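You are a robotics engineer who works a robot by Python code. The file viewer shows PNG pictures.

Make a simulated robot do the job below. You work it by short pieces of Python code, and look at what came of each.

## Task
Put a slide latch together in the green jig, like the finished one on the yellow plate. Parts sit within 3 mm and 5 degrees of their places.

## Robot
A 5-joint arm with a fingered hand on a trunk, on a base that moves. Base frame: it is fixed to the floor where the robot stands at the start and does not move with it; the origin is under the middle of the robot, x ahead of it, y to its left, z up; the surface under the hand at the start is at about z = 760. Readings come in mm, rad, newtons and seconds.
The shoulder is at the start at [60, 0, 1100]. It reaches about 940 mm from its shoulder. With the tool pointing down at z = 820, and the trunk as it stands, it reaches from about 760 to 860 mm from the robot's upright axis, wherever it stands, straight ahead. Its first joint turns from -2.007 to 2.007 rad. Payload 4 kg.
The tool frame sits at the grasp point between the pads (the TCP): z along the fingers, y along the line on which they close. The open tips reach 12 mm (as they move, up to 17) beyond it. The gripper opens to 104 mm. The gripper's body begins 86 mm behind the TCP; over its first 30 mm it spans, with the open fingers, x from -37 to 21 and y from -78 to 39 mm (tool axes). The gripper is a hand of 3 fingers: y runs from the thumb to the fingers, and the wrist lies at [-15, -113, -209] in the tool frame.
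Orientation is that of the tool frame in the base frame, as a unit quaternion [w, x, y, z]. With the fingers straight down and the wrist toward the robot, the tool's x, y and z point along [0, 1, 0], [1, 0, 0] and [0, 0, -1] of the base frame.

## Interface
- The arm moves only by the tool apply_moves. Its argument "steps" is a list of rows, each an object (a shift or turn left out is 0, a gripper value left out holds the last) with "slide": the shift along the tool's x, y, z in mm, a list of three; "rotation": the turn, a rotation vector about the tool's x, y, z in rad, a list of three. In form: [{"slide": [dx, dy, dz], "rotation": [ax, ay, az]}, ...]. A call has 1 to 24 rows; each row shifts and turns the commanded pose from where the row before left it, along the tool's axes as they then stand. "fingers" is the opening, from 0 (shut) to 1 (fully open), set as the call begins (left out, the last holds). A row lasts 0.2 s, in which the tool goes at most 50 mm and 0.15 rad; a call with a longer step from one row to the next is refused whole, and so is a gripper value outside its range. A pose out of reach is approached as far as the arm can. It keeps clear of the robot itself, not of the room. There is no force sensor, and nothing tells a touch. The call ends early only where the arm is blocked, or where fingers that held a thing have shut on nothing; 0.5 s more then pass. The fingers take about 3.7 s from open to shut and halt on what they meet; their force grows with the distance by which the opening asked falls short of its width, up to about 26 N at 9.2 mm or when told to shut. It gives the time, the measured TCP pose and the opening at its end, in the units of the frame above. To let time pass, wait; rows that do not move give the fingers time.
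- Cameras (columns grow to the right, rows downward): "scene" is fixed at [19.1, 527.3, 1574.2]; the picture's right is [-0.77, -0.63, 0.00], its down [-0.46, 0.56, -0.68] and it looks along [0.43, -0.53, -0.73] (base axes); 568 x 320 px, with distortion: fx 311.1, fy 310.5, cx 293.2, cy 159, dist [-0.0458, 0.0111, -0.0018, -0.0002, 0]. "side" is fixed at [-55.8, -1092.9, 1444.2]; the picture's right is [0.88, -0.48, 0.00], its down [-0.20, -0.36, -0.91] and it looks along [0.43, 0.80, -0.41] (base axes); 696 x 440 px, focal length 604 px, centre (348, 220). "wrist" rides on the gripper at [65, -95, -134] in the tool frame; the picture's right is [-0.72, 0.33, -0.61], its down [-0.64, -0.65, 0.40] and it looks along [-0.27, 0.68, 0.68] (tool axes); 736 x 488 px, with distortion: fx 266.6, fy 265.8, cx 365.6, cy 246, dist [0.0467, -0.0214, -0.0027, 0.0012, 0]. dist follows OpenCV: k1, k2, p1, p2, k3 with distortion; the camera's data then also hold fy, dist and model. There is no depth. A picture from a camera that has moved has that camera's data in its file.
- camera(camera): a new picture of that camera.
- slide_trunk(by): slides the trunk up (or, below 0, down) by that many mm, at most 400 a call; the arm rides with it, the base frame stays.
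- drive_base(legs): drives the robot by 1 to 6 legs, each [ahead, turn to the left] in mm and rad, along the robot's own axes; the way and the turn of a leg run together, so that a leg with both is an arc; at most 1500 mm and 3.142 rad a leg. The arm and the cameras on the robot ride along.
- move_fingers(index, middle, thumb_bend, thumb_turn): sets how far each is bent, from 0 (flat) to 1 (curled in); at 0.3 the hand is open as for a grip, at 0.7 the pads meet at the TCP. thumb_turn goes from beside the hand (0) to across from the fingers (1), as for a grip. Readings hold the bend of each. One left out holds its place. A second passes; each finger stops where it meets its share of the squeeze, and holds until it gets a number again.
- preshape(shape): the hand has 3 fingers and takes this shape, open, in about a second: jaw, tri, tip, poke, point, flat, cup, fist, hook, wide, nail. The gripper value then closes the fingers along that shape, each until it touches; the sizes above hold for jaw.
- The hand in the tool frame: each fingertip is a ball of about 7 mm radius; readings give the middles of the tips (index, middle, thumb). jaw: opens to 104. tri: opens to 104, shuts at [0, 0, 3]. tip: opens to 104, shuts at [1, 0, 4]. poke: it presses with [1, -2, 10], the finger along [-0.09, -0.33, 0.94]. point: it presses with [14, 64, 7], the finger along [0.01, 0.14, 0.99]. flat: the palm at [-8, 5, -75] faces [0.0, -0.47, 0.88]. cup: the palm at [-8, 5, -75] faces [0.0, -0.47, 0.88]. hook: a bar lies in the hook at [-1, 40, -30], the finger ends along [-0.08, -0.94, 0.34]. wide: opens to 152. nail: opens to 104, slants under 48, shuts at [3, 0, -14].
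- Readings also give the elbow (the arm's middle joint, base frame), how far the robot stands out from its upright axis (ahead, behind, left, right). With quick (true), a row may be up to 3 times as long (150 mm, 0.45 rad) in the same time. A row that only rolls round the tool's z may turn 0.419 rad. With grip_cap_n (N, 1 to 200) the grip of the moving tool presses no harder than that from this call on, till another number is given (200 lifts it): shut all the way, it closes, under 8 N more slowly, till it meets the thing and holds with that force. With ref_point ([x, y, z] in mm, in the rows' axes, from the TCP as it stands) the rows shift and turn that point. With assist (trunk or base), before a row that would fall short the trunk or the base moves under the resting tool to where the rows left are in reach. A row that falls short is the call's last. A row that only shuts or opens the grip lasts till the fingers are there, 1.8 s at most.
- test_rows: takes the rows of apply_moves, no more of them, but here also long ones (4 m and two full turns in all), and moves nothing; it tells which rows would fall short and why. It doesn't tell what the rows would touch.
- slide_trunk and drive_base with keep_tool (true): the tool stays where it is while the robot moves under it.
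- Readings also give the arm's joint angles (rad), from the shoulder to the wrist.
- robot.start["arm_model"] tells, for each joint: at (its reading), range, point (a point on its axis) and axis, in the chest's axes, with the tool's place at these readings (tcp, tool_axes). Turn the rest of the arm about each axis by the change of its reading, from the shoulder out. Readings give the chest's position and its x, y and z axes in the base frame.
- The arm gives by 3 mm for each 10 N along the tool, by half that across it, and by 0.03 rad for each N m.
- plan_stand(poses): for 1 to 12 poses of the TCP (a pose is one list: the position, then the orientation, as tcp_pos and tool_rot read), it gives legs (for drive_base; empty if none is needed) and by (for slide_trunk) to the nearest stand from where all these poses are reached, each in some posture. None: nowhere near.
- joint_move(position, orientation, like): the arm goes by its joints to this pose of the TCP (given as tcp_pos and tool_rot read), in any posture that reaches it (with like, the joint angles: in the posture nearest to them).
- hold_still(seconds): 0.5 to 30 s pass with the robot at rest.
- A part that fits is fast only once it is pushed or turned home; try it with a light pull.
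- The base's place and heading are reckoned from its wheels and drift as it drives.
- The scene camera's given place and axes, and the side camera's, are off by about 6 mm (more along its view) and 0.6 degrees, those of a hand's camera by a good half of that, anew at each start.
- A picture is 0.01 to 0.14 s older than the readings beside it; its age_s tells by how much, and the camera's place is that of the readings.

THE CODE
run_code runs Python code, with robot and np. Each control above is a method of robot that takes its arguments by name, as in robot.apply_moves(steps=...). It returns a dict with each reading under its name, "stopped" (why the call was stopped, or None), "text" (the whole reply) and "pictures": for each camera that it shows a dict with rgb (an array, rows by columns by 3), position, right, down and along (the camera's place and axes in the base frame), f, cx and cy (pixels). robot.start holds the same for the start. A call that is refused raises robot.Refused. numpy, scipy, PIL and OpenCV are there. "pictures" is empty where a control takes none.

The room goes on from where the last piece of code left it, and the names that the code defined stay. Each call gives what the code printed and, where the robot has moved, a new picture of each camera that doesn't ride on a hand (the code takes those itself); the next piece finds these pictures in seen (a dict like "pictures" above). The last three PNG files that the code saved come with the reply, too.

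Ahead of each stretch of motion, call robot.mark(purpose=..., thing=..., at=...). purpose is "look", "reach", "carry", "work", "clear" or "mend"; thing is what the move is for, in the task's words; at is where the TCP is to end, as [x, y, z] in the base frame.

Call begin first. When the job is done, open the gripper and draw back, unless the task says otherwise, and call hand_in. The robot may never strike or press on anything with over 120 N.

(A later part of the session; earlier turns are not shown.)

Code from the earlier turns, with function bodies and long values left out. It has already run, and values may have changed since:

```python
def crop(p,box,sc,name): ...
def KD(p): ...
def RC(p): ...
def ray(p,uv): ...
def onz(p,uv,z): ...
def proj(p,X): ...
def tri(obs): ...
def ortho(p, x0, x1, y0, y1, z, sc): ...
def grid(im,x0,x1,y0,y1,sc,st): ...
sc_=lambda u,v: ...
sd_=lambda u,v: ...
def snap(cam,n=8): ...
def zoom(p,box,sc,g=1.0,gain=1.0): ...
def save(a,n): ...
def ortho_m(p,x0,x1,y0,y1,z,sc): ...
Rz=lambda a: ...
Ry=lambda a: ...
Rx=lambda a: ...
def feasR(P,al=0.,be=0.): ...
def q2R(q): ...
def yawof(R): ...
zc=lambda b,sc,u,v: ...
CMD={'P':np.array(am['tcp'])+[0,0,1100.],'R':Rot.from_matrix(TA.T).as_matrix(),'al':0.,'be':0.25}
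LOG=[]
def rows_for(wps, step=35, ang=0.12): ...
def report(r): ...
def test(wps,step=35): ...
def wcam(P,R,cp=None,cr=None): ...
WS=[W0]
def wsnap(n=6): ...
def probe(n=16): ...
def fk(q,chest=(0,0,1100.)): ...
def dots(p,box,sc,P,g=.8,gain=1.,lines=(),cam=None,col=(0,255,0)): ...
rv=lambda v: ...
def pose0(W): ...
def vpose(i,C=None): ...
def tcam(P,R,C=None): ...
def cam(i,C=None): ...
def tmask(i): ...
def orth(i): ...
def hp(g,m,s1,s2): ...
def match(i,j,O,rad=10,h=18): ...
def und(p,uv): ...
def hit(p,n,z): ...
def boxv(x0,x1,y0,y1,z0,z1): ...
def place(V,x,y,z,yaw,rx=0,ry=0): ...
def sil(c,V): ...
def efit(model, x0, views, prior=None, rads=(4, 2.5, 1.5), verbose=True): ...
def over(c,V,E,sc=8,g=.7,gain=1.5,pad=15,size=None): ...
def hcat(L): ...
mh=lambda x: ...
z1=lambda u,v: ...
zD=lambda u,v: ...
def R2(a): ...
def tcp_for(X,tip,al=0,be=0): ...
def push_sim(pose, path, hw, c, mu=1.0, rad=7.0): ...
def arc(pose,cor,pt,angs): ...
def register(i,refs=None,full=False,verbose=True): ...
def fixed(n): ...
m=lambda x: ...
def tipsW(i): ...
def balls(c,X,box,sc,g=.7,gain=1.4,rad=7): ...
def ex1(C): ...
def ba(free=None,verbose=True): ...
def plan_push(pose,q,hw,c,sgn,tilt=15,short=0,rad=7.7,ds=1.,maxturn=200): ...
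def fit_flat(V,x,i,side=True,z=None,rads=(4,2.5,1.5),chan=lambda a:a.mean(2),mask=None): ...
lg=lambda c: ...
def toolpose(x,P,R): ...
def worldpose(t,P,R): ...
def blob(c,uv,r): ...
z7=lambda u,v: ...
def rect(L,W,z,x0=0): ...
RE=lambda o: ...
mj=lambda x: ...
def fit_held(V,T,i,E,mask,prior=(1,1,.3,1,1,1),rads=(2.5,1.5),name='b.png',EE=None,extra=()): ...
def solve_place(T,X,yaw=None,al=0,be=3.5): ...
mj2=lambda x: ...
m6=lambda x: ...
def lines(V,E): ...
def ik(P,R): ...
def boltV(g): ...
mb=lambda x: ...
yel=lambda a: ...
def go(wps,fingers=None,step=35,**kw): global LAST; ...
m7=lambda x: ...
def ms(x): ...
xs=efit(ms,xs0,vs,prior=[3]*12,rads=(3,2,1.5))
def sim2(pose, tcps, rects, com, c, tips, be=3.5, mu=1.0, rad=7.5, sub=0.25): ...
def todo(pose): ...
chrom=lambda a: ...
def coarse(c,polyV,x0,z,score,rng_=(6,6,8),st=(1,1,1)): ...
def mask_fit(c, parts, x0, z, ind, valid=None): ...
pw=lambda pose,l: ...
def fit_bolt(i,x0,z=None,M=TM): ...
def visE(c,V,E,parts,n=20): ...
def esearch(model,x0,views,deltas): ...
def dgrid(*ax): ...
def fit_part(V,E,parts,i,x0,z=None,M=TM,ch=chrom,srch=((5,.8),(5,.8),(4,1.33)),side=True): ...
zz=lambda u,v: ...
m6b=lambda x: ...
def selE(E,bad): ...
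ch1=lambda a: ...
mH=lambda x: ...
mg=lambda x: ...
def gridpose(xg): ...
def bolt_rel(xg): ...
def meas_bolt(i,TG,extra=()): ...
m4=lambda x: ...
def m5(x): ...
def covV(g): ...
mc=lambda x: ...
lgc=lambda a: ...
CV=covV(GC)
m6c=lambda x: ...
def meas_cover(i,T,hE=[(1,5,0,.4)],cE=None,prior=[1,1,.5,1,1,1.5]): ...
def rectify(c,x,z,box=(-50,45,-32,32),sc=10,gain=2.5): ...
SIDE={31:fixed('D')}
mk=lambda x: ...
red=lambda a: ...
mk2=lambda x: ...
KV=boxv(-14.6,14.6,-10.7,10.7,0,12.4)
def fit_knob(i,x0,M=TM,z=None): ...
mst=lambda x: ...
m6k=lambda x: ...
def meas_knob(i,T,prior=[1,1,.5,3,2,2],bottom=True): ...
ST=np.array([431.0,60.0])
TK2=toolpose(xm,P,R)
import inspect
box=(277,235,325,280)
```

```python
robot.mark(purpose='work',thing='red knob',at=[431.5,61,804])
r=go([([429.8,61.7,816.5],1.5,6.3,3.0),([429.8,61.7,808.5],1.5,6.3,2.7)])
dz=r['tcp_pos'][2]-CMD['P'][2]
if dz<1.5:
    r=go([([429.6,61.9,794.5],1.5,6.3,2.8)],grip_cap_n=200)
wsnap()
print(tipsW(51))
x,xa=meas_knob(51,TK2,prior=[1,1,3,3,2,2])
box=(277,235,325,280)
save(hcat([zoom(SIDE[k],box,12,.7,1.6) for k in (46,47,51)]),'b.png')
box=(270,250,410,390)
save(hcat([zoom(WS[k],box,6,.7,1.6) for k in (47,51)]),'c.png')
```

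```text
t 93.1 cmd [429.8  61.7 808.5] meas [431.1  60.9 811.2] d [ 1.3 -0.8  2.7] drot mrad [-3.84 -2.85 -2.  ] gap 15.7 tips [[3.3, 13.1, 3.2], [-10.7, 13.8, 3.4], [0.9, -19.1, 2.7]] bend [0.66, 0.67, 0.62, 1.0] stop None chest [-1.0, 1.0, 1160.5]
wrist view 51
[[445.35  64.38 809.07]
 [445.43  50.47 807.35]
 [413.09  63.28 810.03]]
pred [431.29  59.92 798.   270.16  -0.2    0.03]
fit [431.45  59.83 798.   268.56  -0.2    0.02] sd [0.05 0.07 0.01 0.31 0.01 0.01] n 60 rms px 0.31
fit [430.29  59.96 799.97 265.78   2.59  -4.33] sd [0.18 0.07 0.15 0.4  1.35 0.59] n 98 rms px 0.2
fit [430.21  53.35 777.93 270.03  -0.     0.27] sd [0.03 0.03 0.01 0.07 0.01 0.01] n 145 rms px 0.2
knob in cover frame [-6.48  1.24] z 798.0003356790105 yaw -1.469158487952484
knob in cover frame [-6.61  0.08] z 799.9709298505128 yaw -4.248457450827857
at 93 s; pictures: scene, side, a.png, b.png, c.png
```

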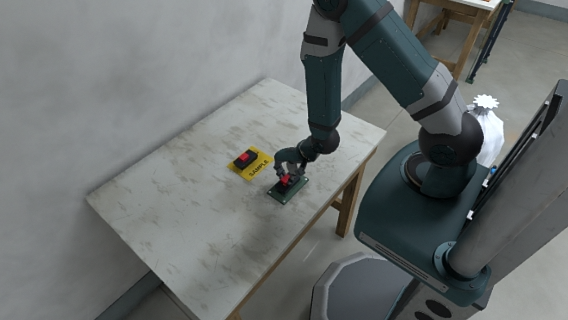

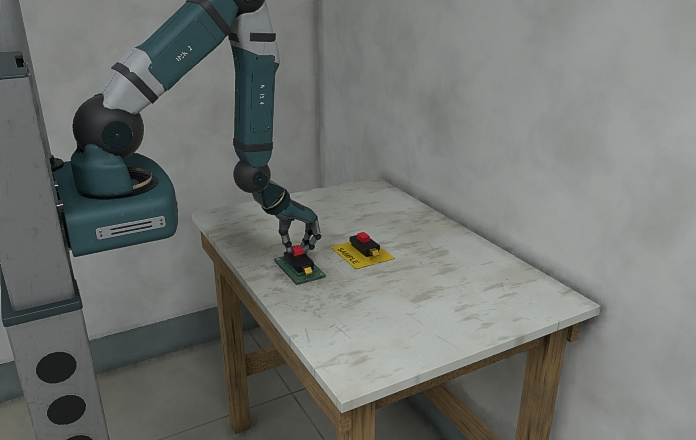

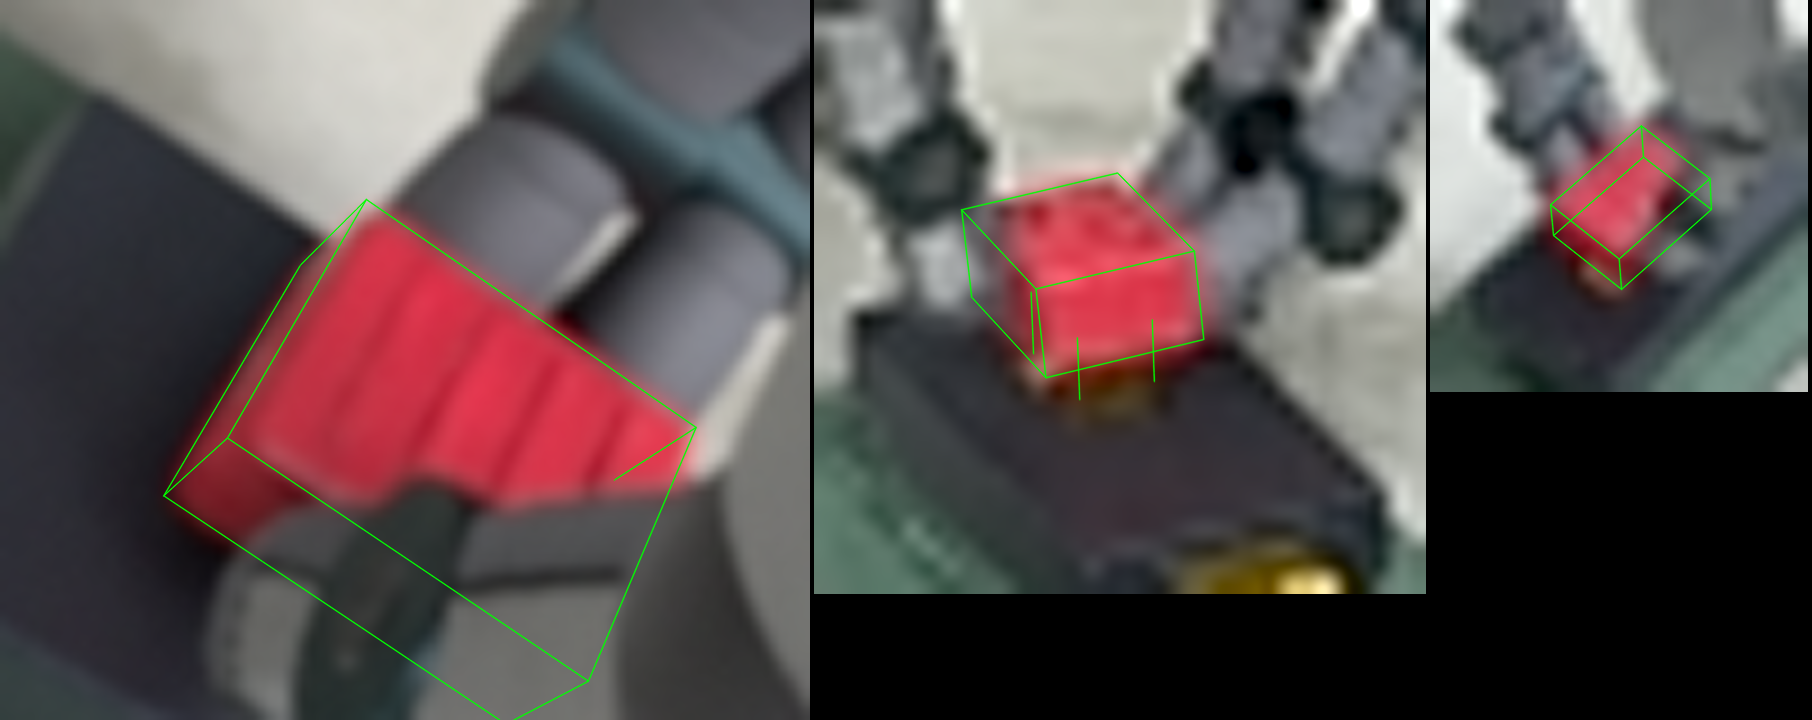

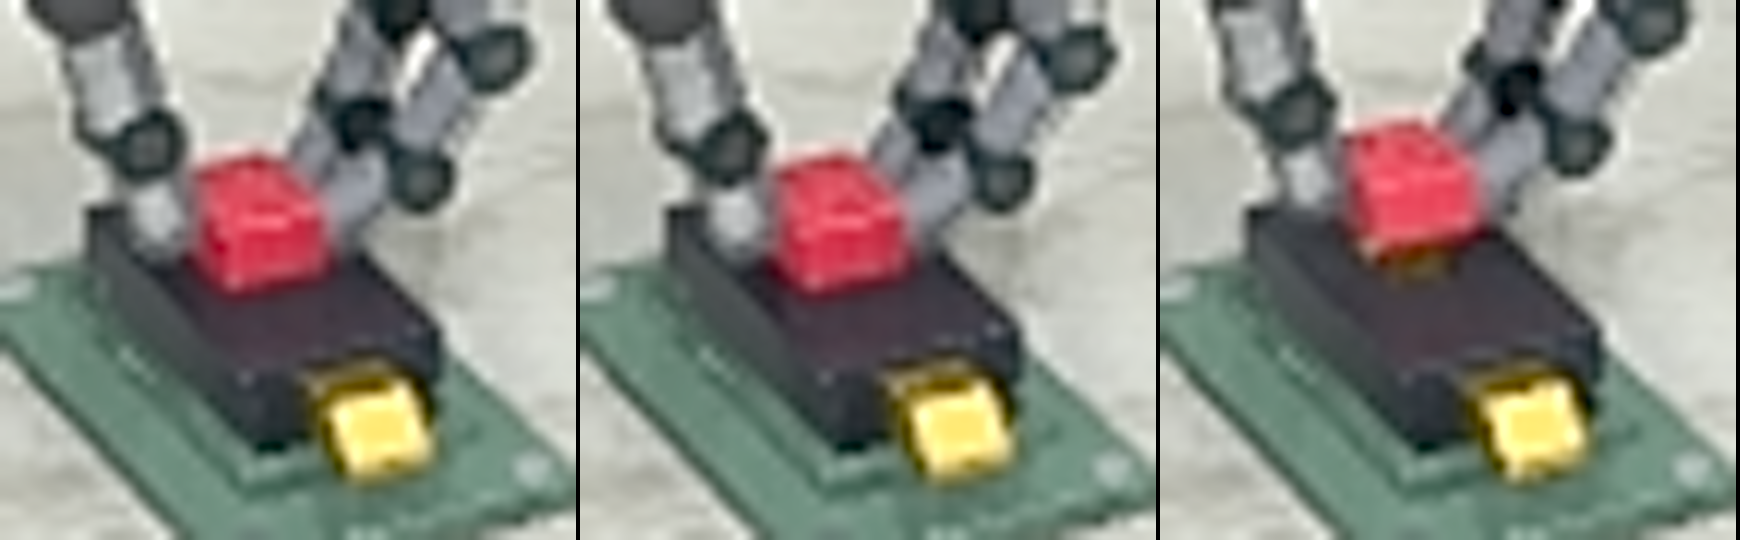

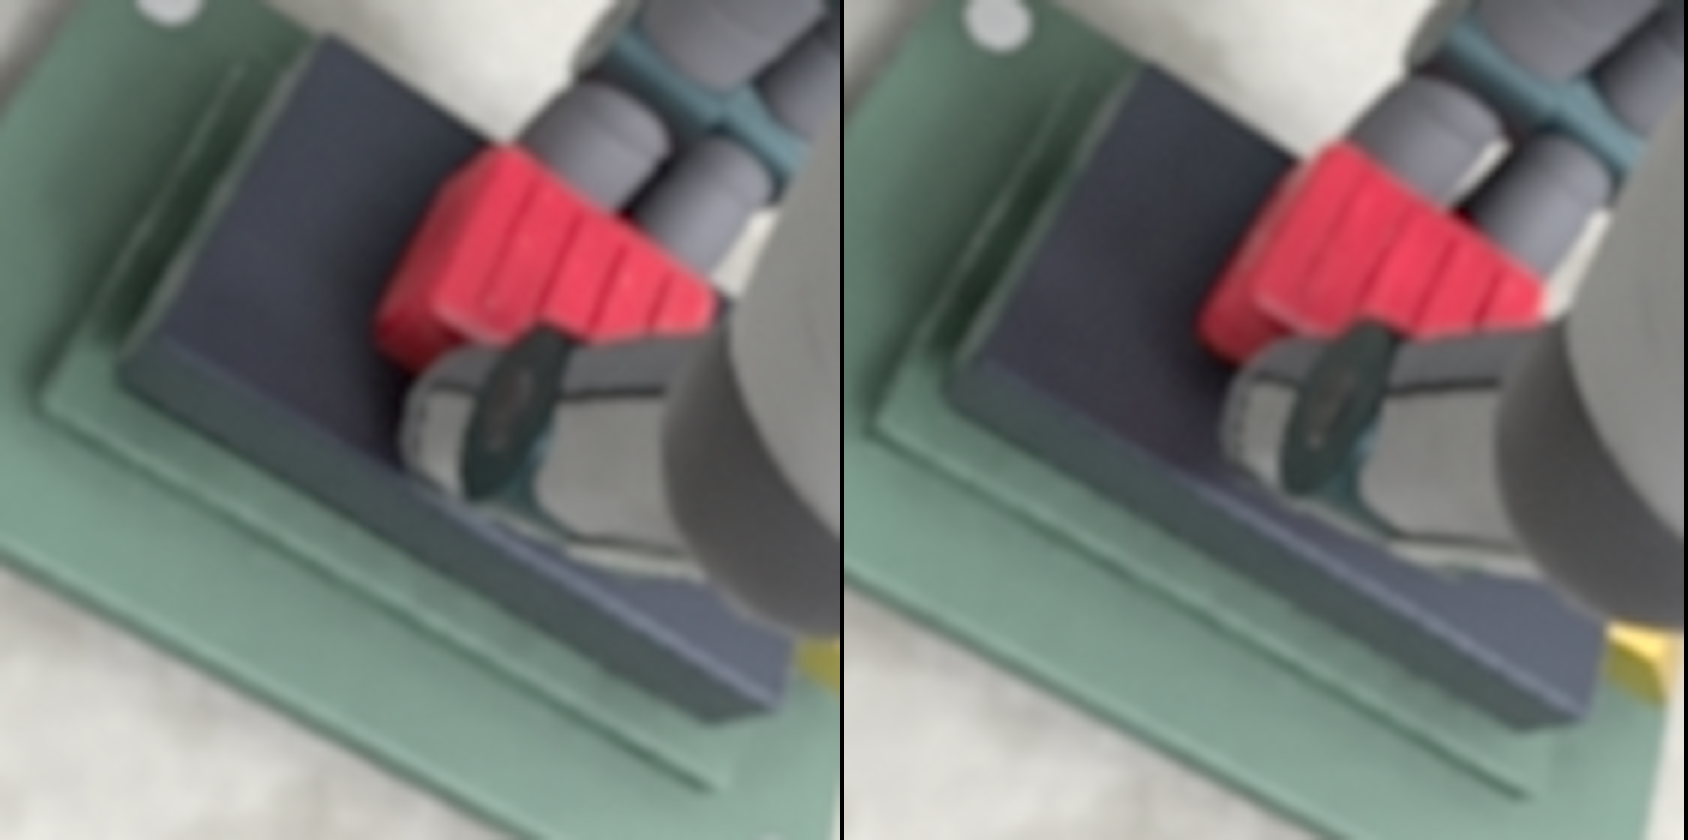

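```python
print(m6k(x).round(1))
# bolt nose shift between side pictures
def nose(k):
    a=SIDE[k]['f32'][262:280,300:318]; w=np.clip((a[...,0]-a[...,2])-40,0,None)
    yy,xx=np.mgrid[262:280,300:318]; return np.array([(w*xx).sum(),(w*yy).sum()])/w.sum()
for k in sorted(k for k in SIDE if isinstance(k,int) and k>=43): print(k,nose(k).round(2))
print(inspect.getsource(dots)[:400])
```

```text
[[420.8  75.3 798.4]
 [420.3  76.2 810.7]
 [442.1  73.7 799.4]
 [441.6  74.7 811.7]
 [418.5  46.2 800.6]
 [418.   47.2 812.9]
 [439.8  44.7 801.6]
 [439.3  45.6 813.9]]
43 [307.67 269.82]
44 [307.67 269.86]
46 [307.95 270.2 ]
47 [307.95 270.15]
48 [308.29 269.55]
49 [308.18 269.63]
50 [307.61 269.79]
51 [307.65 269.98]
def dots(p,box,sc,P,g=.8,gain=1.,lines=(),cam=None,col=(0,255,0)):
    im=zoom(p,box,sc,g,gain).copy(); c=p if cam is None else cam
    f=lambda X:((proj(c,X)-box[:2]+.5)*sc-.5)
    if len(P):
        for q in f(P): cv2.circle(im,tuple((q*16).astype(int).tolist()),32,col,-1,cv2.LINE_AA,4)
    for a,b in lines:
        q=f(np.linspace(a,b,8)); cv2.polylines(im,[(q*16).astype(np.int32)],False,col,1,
at 93 s; pictures: none, as the robot has not moved
```

```python
robot.mark(purpose='mend',thing='red knob',at=[431.8,60.3,808])
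r=go([([430.2,61.2,815.0],1.5,6.3,3.5),([430.5,60.7,814.0],1.5,6.3,3.0),([430.3,60.9,808.5],1.5,6.3,2.0)])
dz=r['tcp_pos'][2]-CMD['P'][2]
if dz<1.2:
    robot.mark(purpose='work',thing='red knob',at=[431.5,61,804])
    r=go([([429.9,61.9,794.5],1.5,6.3,2.8)],grip_cap_n=200)
wsnap()
print(tipsW(52))
x,xa=meas_knob(52,TK2,prior=[1,1,3,3,2,2])
box=(277,235,325,280)
save(hcat([zoom(SIDE[k],box,12,.7,1.6) for k in (46,47,52)]),'b.png')
box=(270,250,410,390)
save(hcat([zoom(WS[k],box,6,.7,1.6) for k in (47,52)]),'c.png')
print(nose(52))
```

```text
t 94.5 cmd [430.3  60.9 808.5] meas [431.3  61.8 807.7] d [ 1.   0.9 -0.8] drot mrad [ 0.42 -1.61  0.17] gap 14.8 tips [[3.3, 13.1, 3.2], [-10.7, 13.8, 3.4], [-0.3, -18.4, 3.2]] bend [0.66, 0.66, 0.62, 1.0] stop None chest [-0.2, 0.9, 1160.2]
t 96.2 cmd [429.9  61.9 794.5] meas [432.7  62.1 804.7] d [ 2.8  0.2 10.2] drot mrad [-5.37 -1.45 -0.22] gap 14.8 tips [[4.3, 12.0, 2.7], [-10.1, 13.0, 2.5], [-0.3, -18.2, 2.7]] bend [0.67, 0.67, 0.62, 1.0] stop None chest [-2.3, 0.4, 1159.4]
wrist view 52
[[445.11  66.4  801.52]
 [445.5   52.04 800.14]
 [414.74  63.05 801.65]]
pred [432.12  60.94 789.8  270.21  -0.11   0.06]
fit [432.83  59.7  789.8  271.16  -0.11   0.06] sd [0.05 0.05 0.01 0.27 0.01 0.01] n 65 rms px 0.23
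fit [431.13  60.36 792.43 270.87   1.49   0.07] sd [0.16 0.08 0.15 0.41 1.18 0.62] n 103 rms px 0.2
fit [430.32  54.13 777.93 269.73  -0.     0.27] sd [0.04 0.02 0.01 0.07 0.01 0.01] n 151 rms px 0.21
knob in cover frame [-5.58  2.48] z 789.796595828695 yaw 1.425667351215509
knob in cover frame [-6.23  0.77] z 792.4277250127907 yaw 1.1331430868317511
[307.99 269.91]
at 96 s; pictures: scene, side, a.png, b.png, c.png
```

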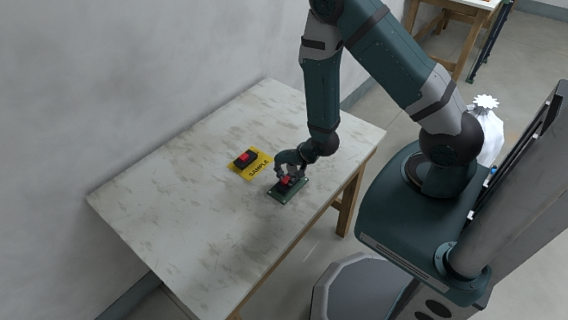

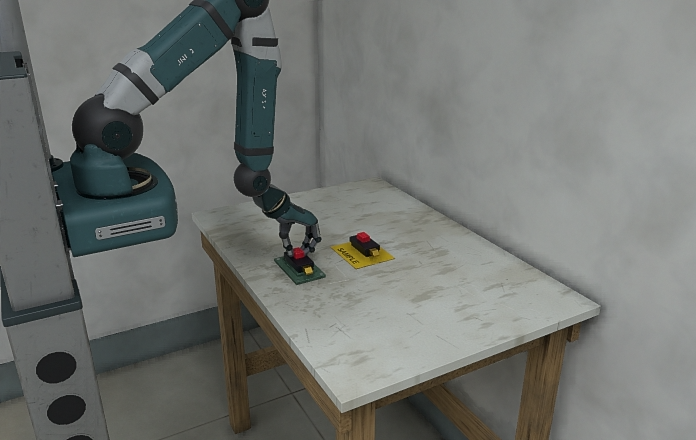

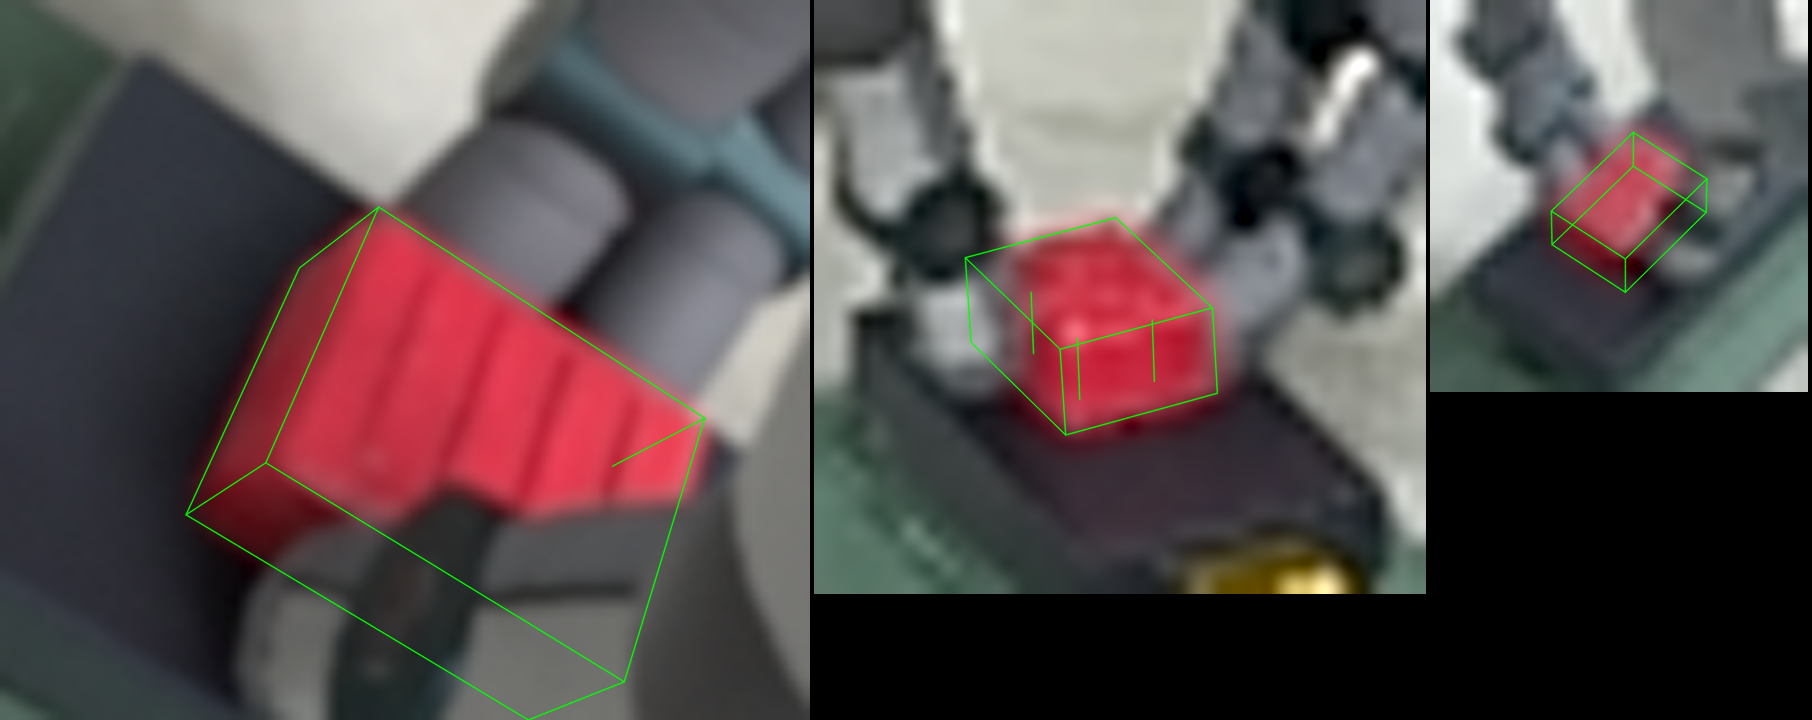

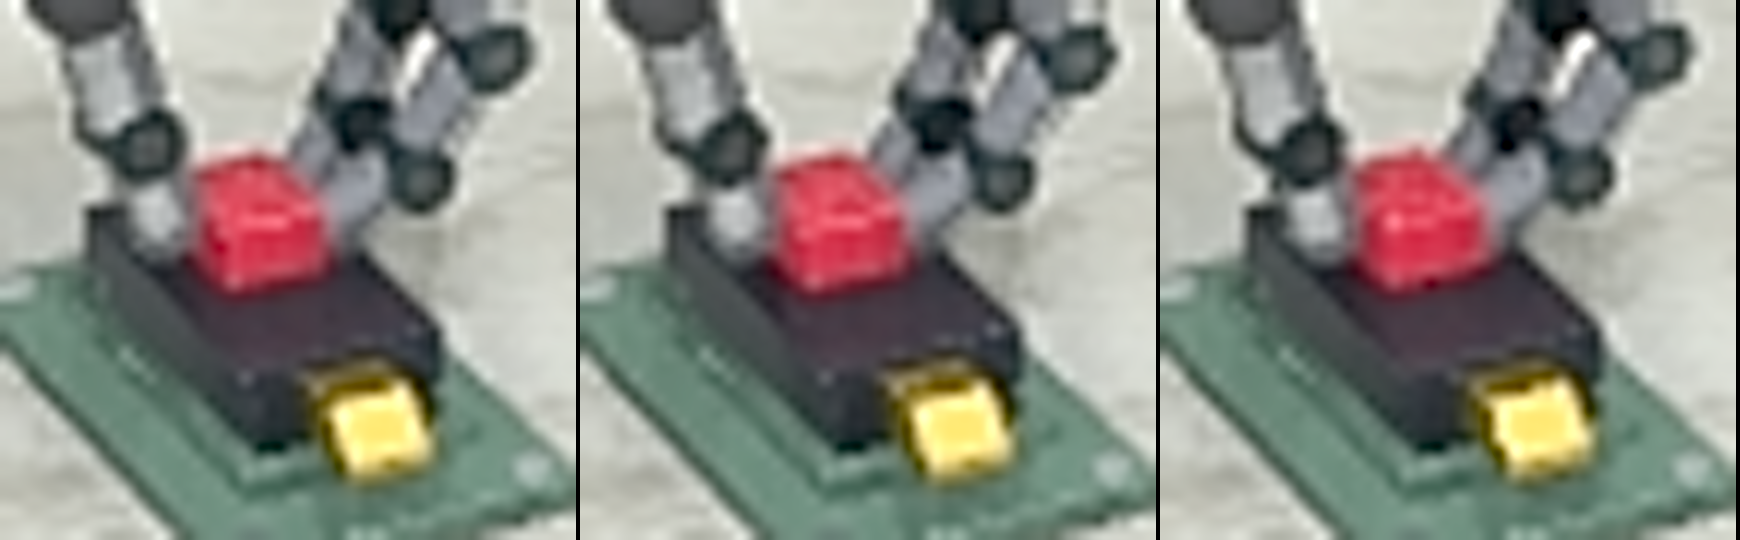

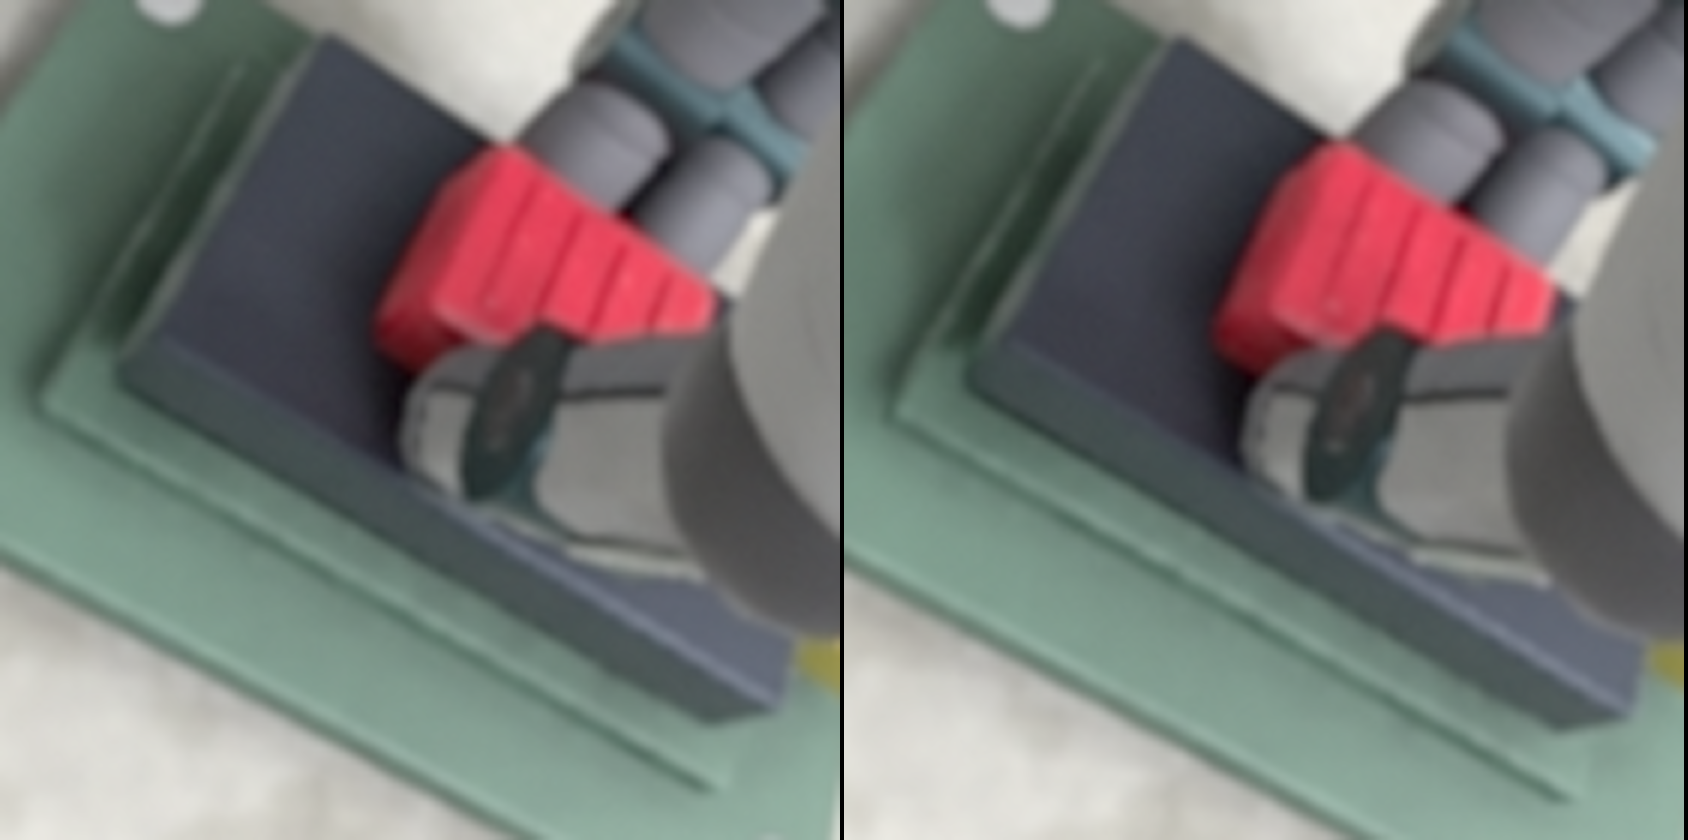

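```python
robot.mark(purpose='work',thing='red knob',at=[431.5,61,810.5])
r=go([([430.1,61.3,811.3],1.5,6.3,3.5)],grip_cap_n=16)
wsnap()
print(tipsW(53))
x,xa=meas_knob(53,TK2,prior=[1,1,3,3,2,2])
box=(277,235,325,280)
save(hcat([zoom(SIDE[k],box,12,.7,1.6) for k in (49,52,53)]),'b.png')
box=(270,250,410,390)
save(hcat([zoom(WS[k],box,6,.7,1.6) for k in (49,53)]),'c.png')
print(nose(53))
```

```text
t 97.6 cmd [430.1  61.3 811.3] meas [432.2  61.2 810.1] d [ 2.1 -0.1 -1.2] drot mrad [ 1.84 -3.06 -1.45] gap 13.5 tips [[6.4, 12.1, 4.0], [-11.1, 14.2, 4.2], [-0.3, -18.2, 2.7]] bend [0.66, 0.64, 0.63, 1.0] stop None chest [0.5, 1.3, 1158.8]
wrist view 53
[[445.23  67.83 807.03]
 [446.56  50.38 804.88]
 [414.7   62.28 808.41]]
pred [432.    60.16 796.45 270.16  -0.47   0.04]
fit [431.35  60.39 796.45 268.94  -0.47   0.04] sd [0.05 0.05 0.01 0.29 0.01 0.01] n 69 rms px 0.24
fit [430.98  60.84 797.06 270.85   0.08   3.87] sd [0.16 0.08 0.15 0.38 1.11 0.64] n 104 rms px 0.2
fit [430.15  53.29 777.93 270.63  -0.     0.27] sd [0.06 0.04 0.01 0.13 0.01 0.01] n 100 rms px 0.27
knob in cover frame [-7.09  1.27] z 796.450359380545 yaw -1.6883051719010496
knob in cover frame [-7.54  0.91] z 797.0628744582335 yaw 0.21802463072970113
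[307.69 269.35]
at 98 s; pictures: scene, side, a.png, b.png, c.png
```

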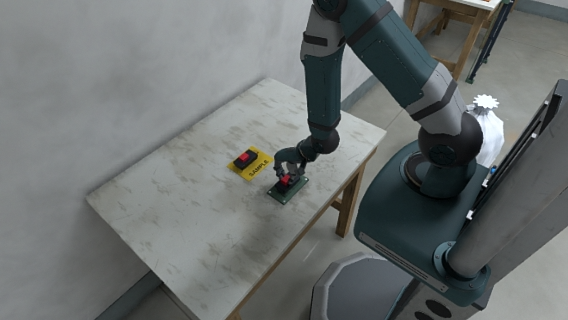

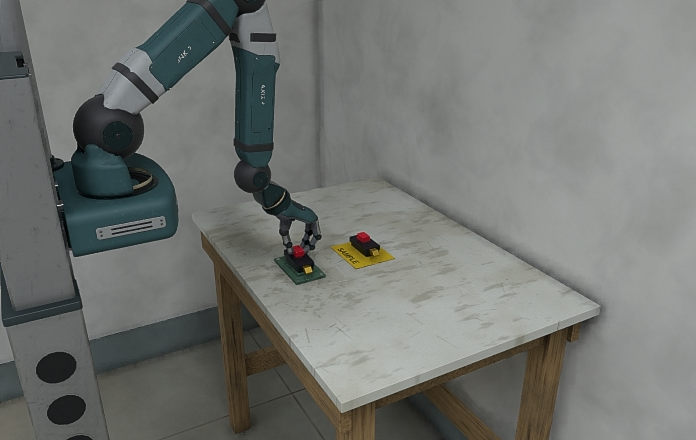

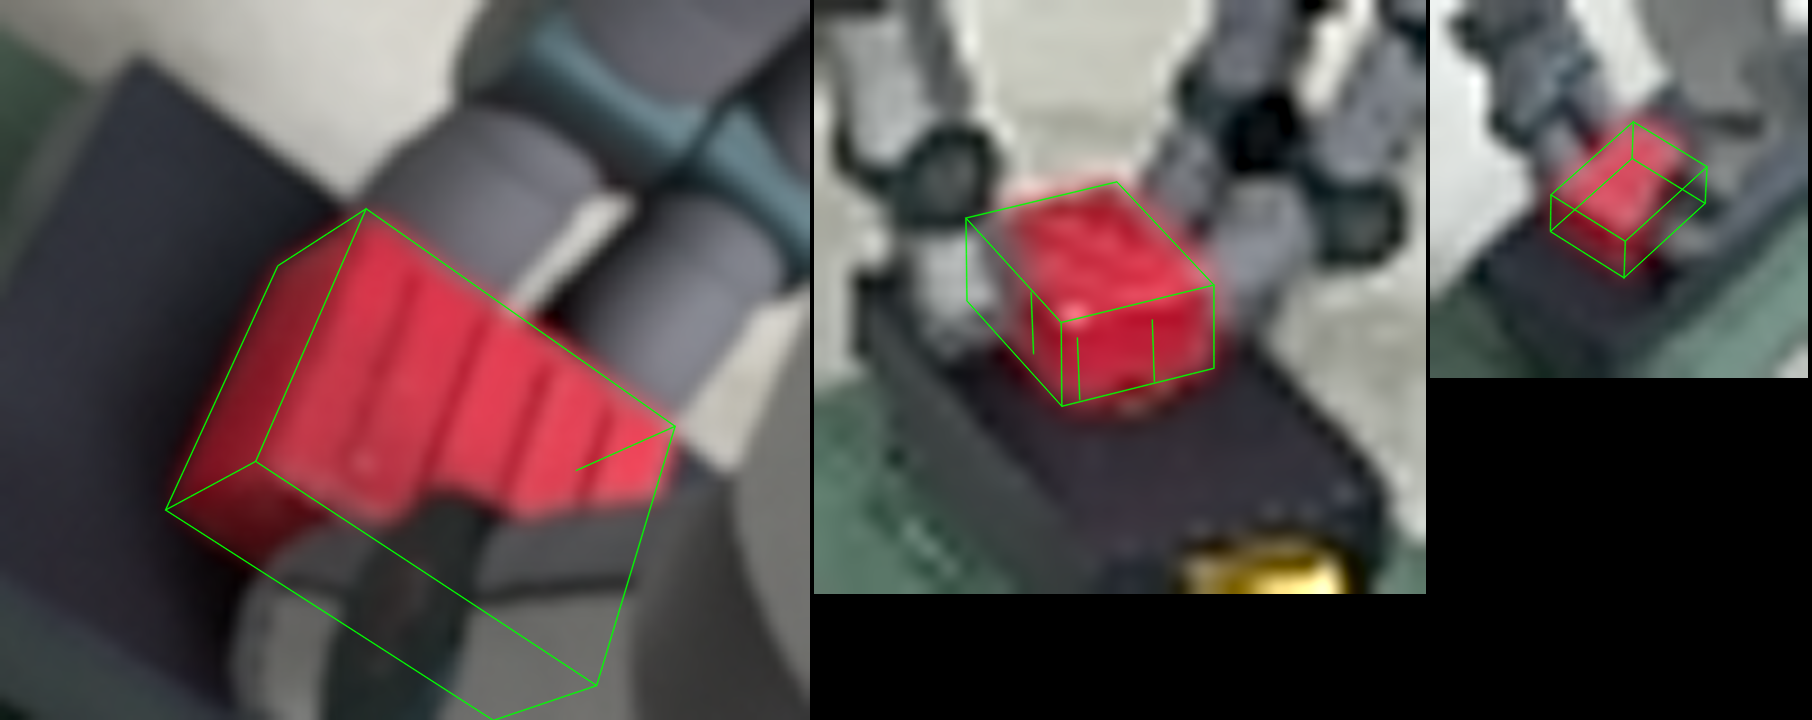

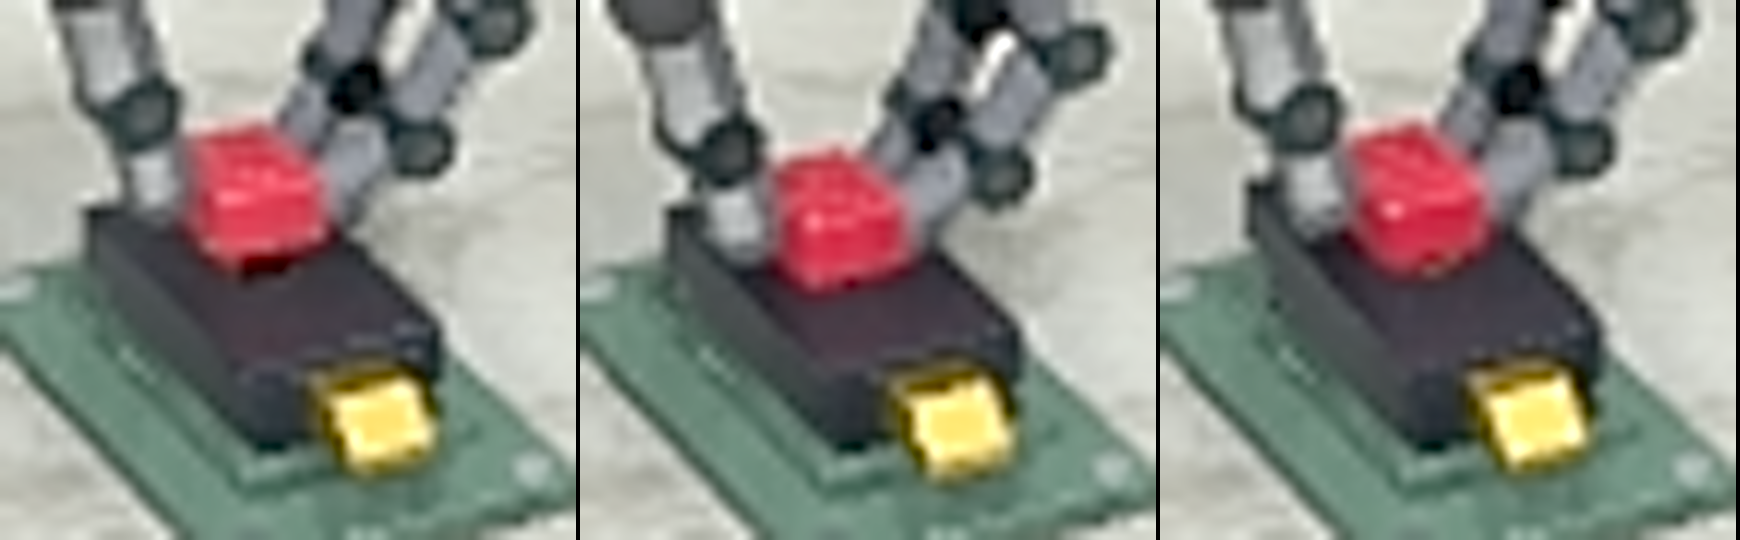

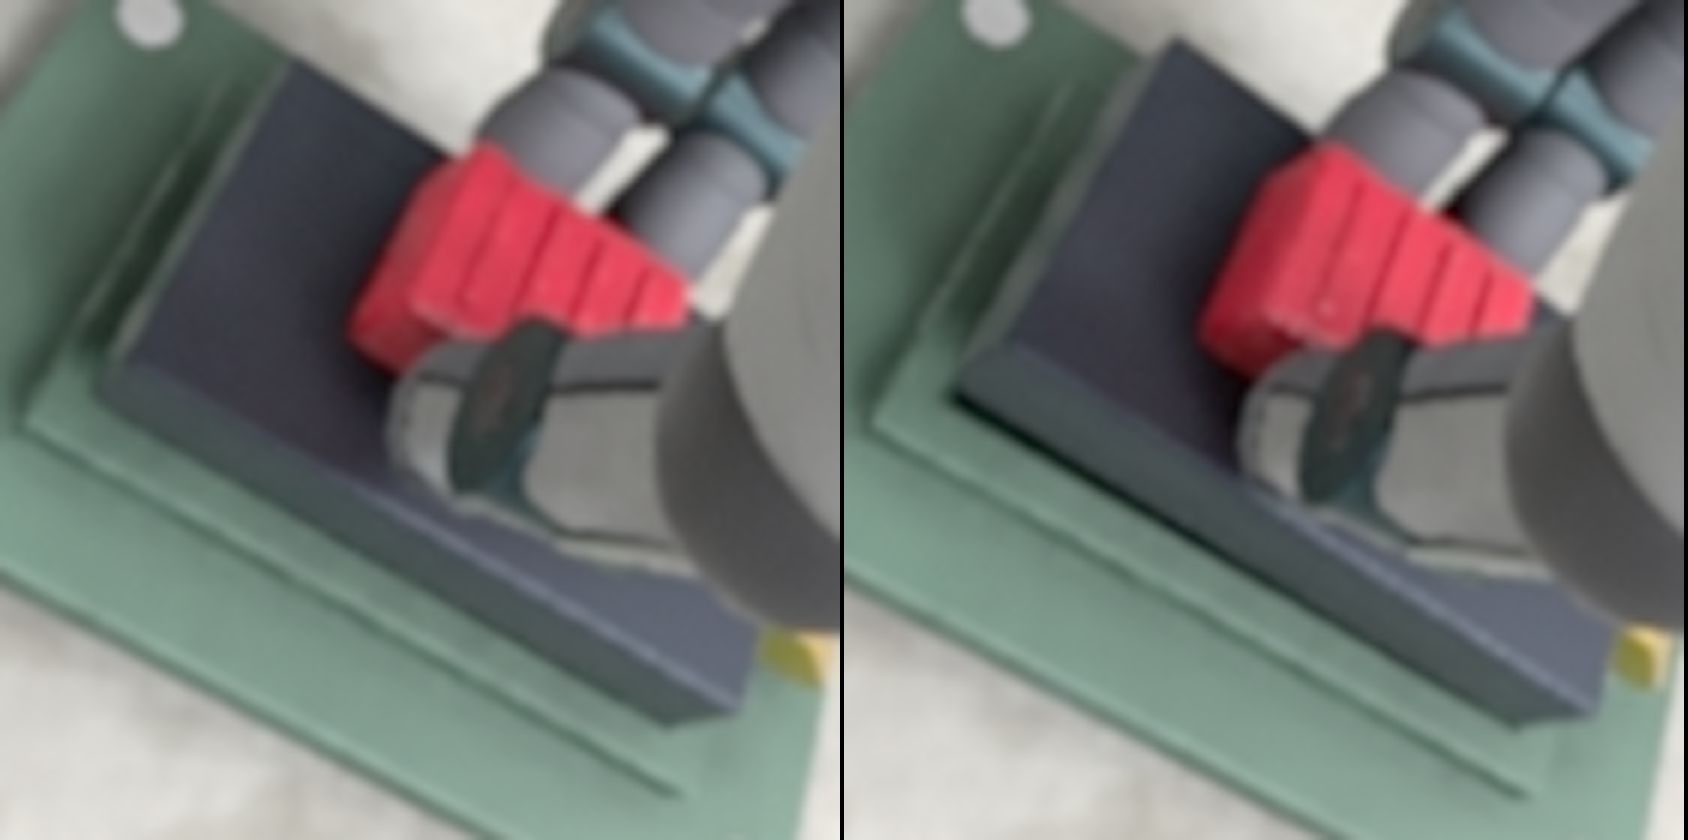

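```python
robot.mark(purpose='work',thing='slide latch',at=[431.5,61,805.5])
r=go([([429.9,61.4,802.5],1.5,6.3,3.0)])
wsnap()
x,xa=meas_knob(54,TK2,prior=[1,1,3,3,2,2])
box=(277,235,325,280)
save(hcat([zoom(SIDE[k],box,12,.7,1.6) for k in (52,53,54)]),'b.png')
box=(270,250,410,390)
save(hcat([zoom(WS[k],box,6,.7,1.6) for k in (52,54)]),'c.png')
print(nose(54))
```

```text
t 98.4 cmd [429.9  61.4 802.5] meas [432.1  62.2 805. ] d [2.2 0.8 2.5] drot mrad [ 0.51 -1.55 -2.61] gap 13.6 tips [[6.4, 12.1, 4.0], [-11.1, 14.2, 4.2], [-0.9, -18.8, 3.3]] bend [0.66, 0.65, 0.63, 1.0] stop None chest [-0.4, 0.1, 1159.7]
wrist view 54
pred [431.77  60.33 791.07 270.21  -0.36   0.03]
fit [431.56  60.08 791.07 271.44  -0.36   0.03] sd [0.05 0.05 0.01 0.25 0.01 0.01] n 70 rms px 0.23
fit [430.57  60.54 792.79 271.32   1.49   0.46] sd [0.16 0.07 0.14 0.39 1.14 0.62] n 104 rms px 0.19
fit [430.2   53.4  777.93 270.02  -0.     0.27] sd [0.04 0.02 0.01 0.07 0.01 0.01] n 147 rms px 0.25
knob in cover frame [-6.68  1.37] z 791.0741999620166 yaw 1.419998653456446
knob in cover frame [-7.14  0.38] z 792.786522252316 yaw 1.2964686322101215
[307.96 269.79]
at 98 s; pictures: scene, side, a.png, b.png, c.png
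```

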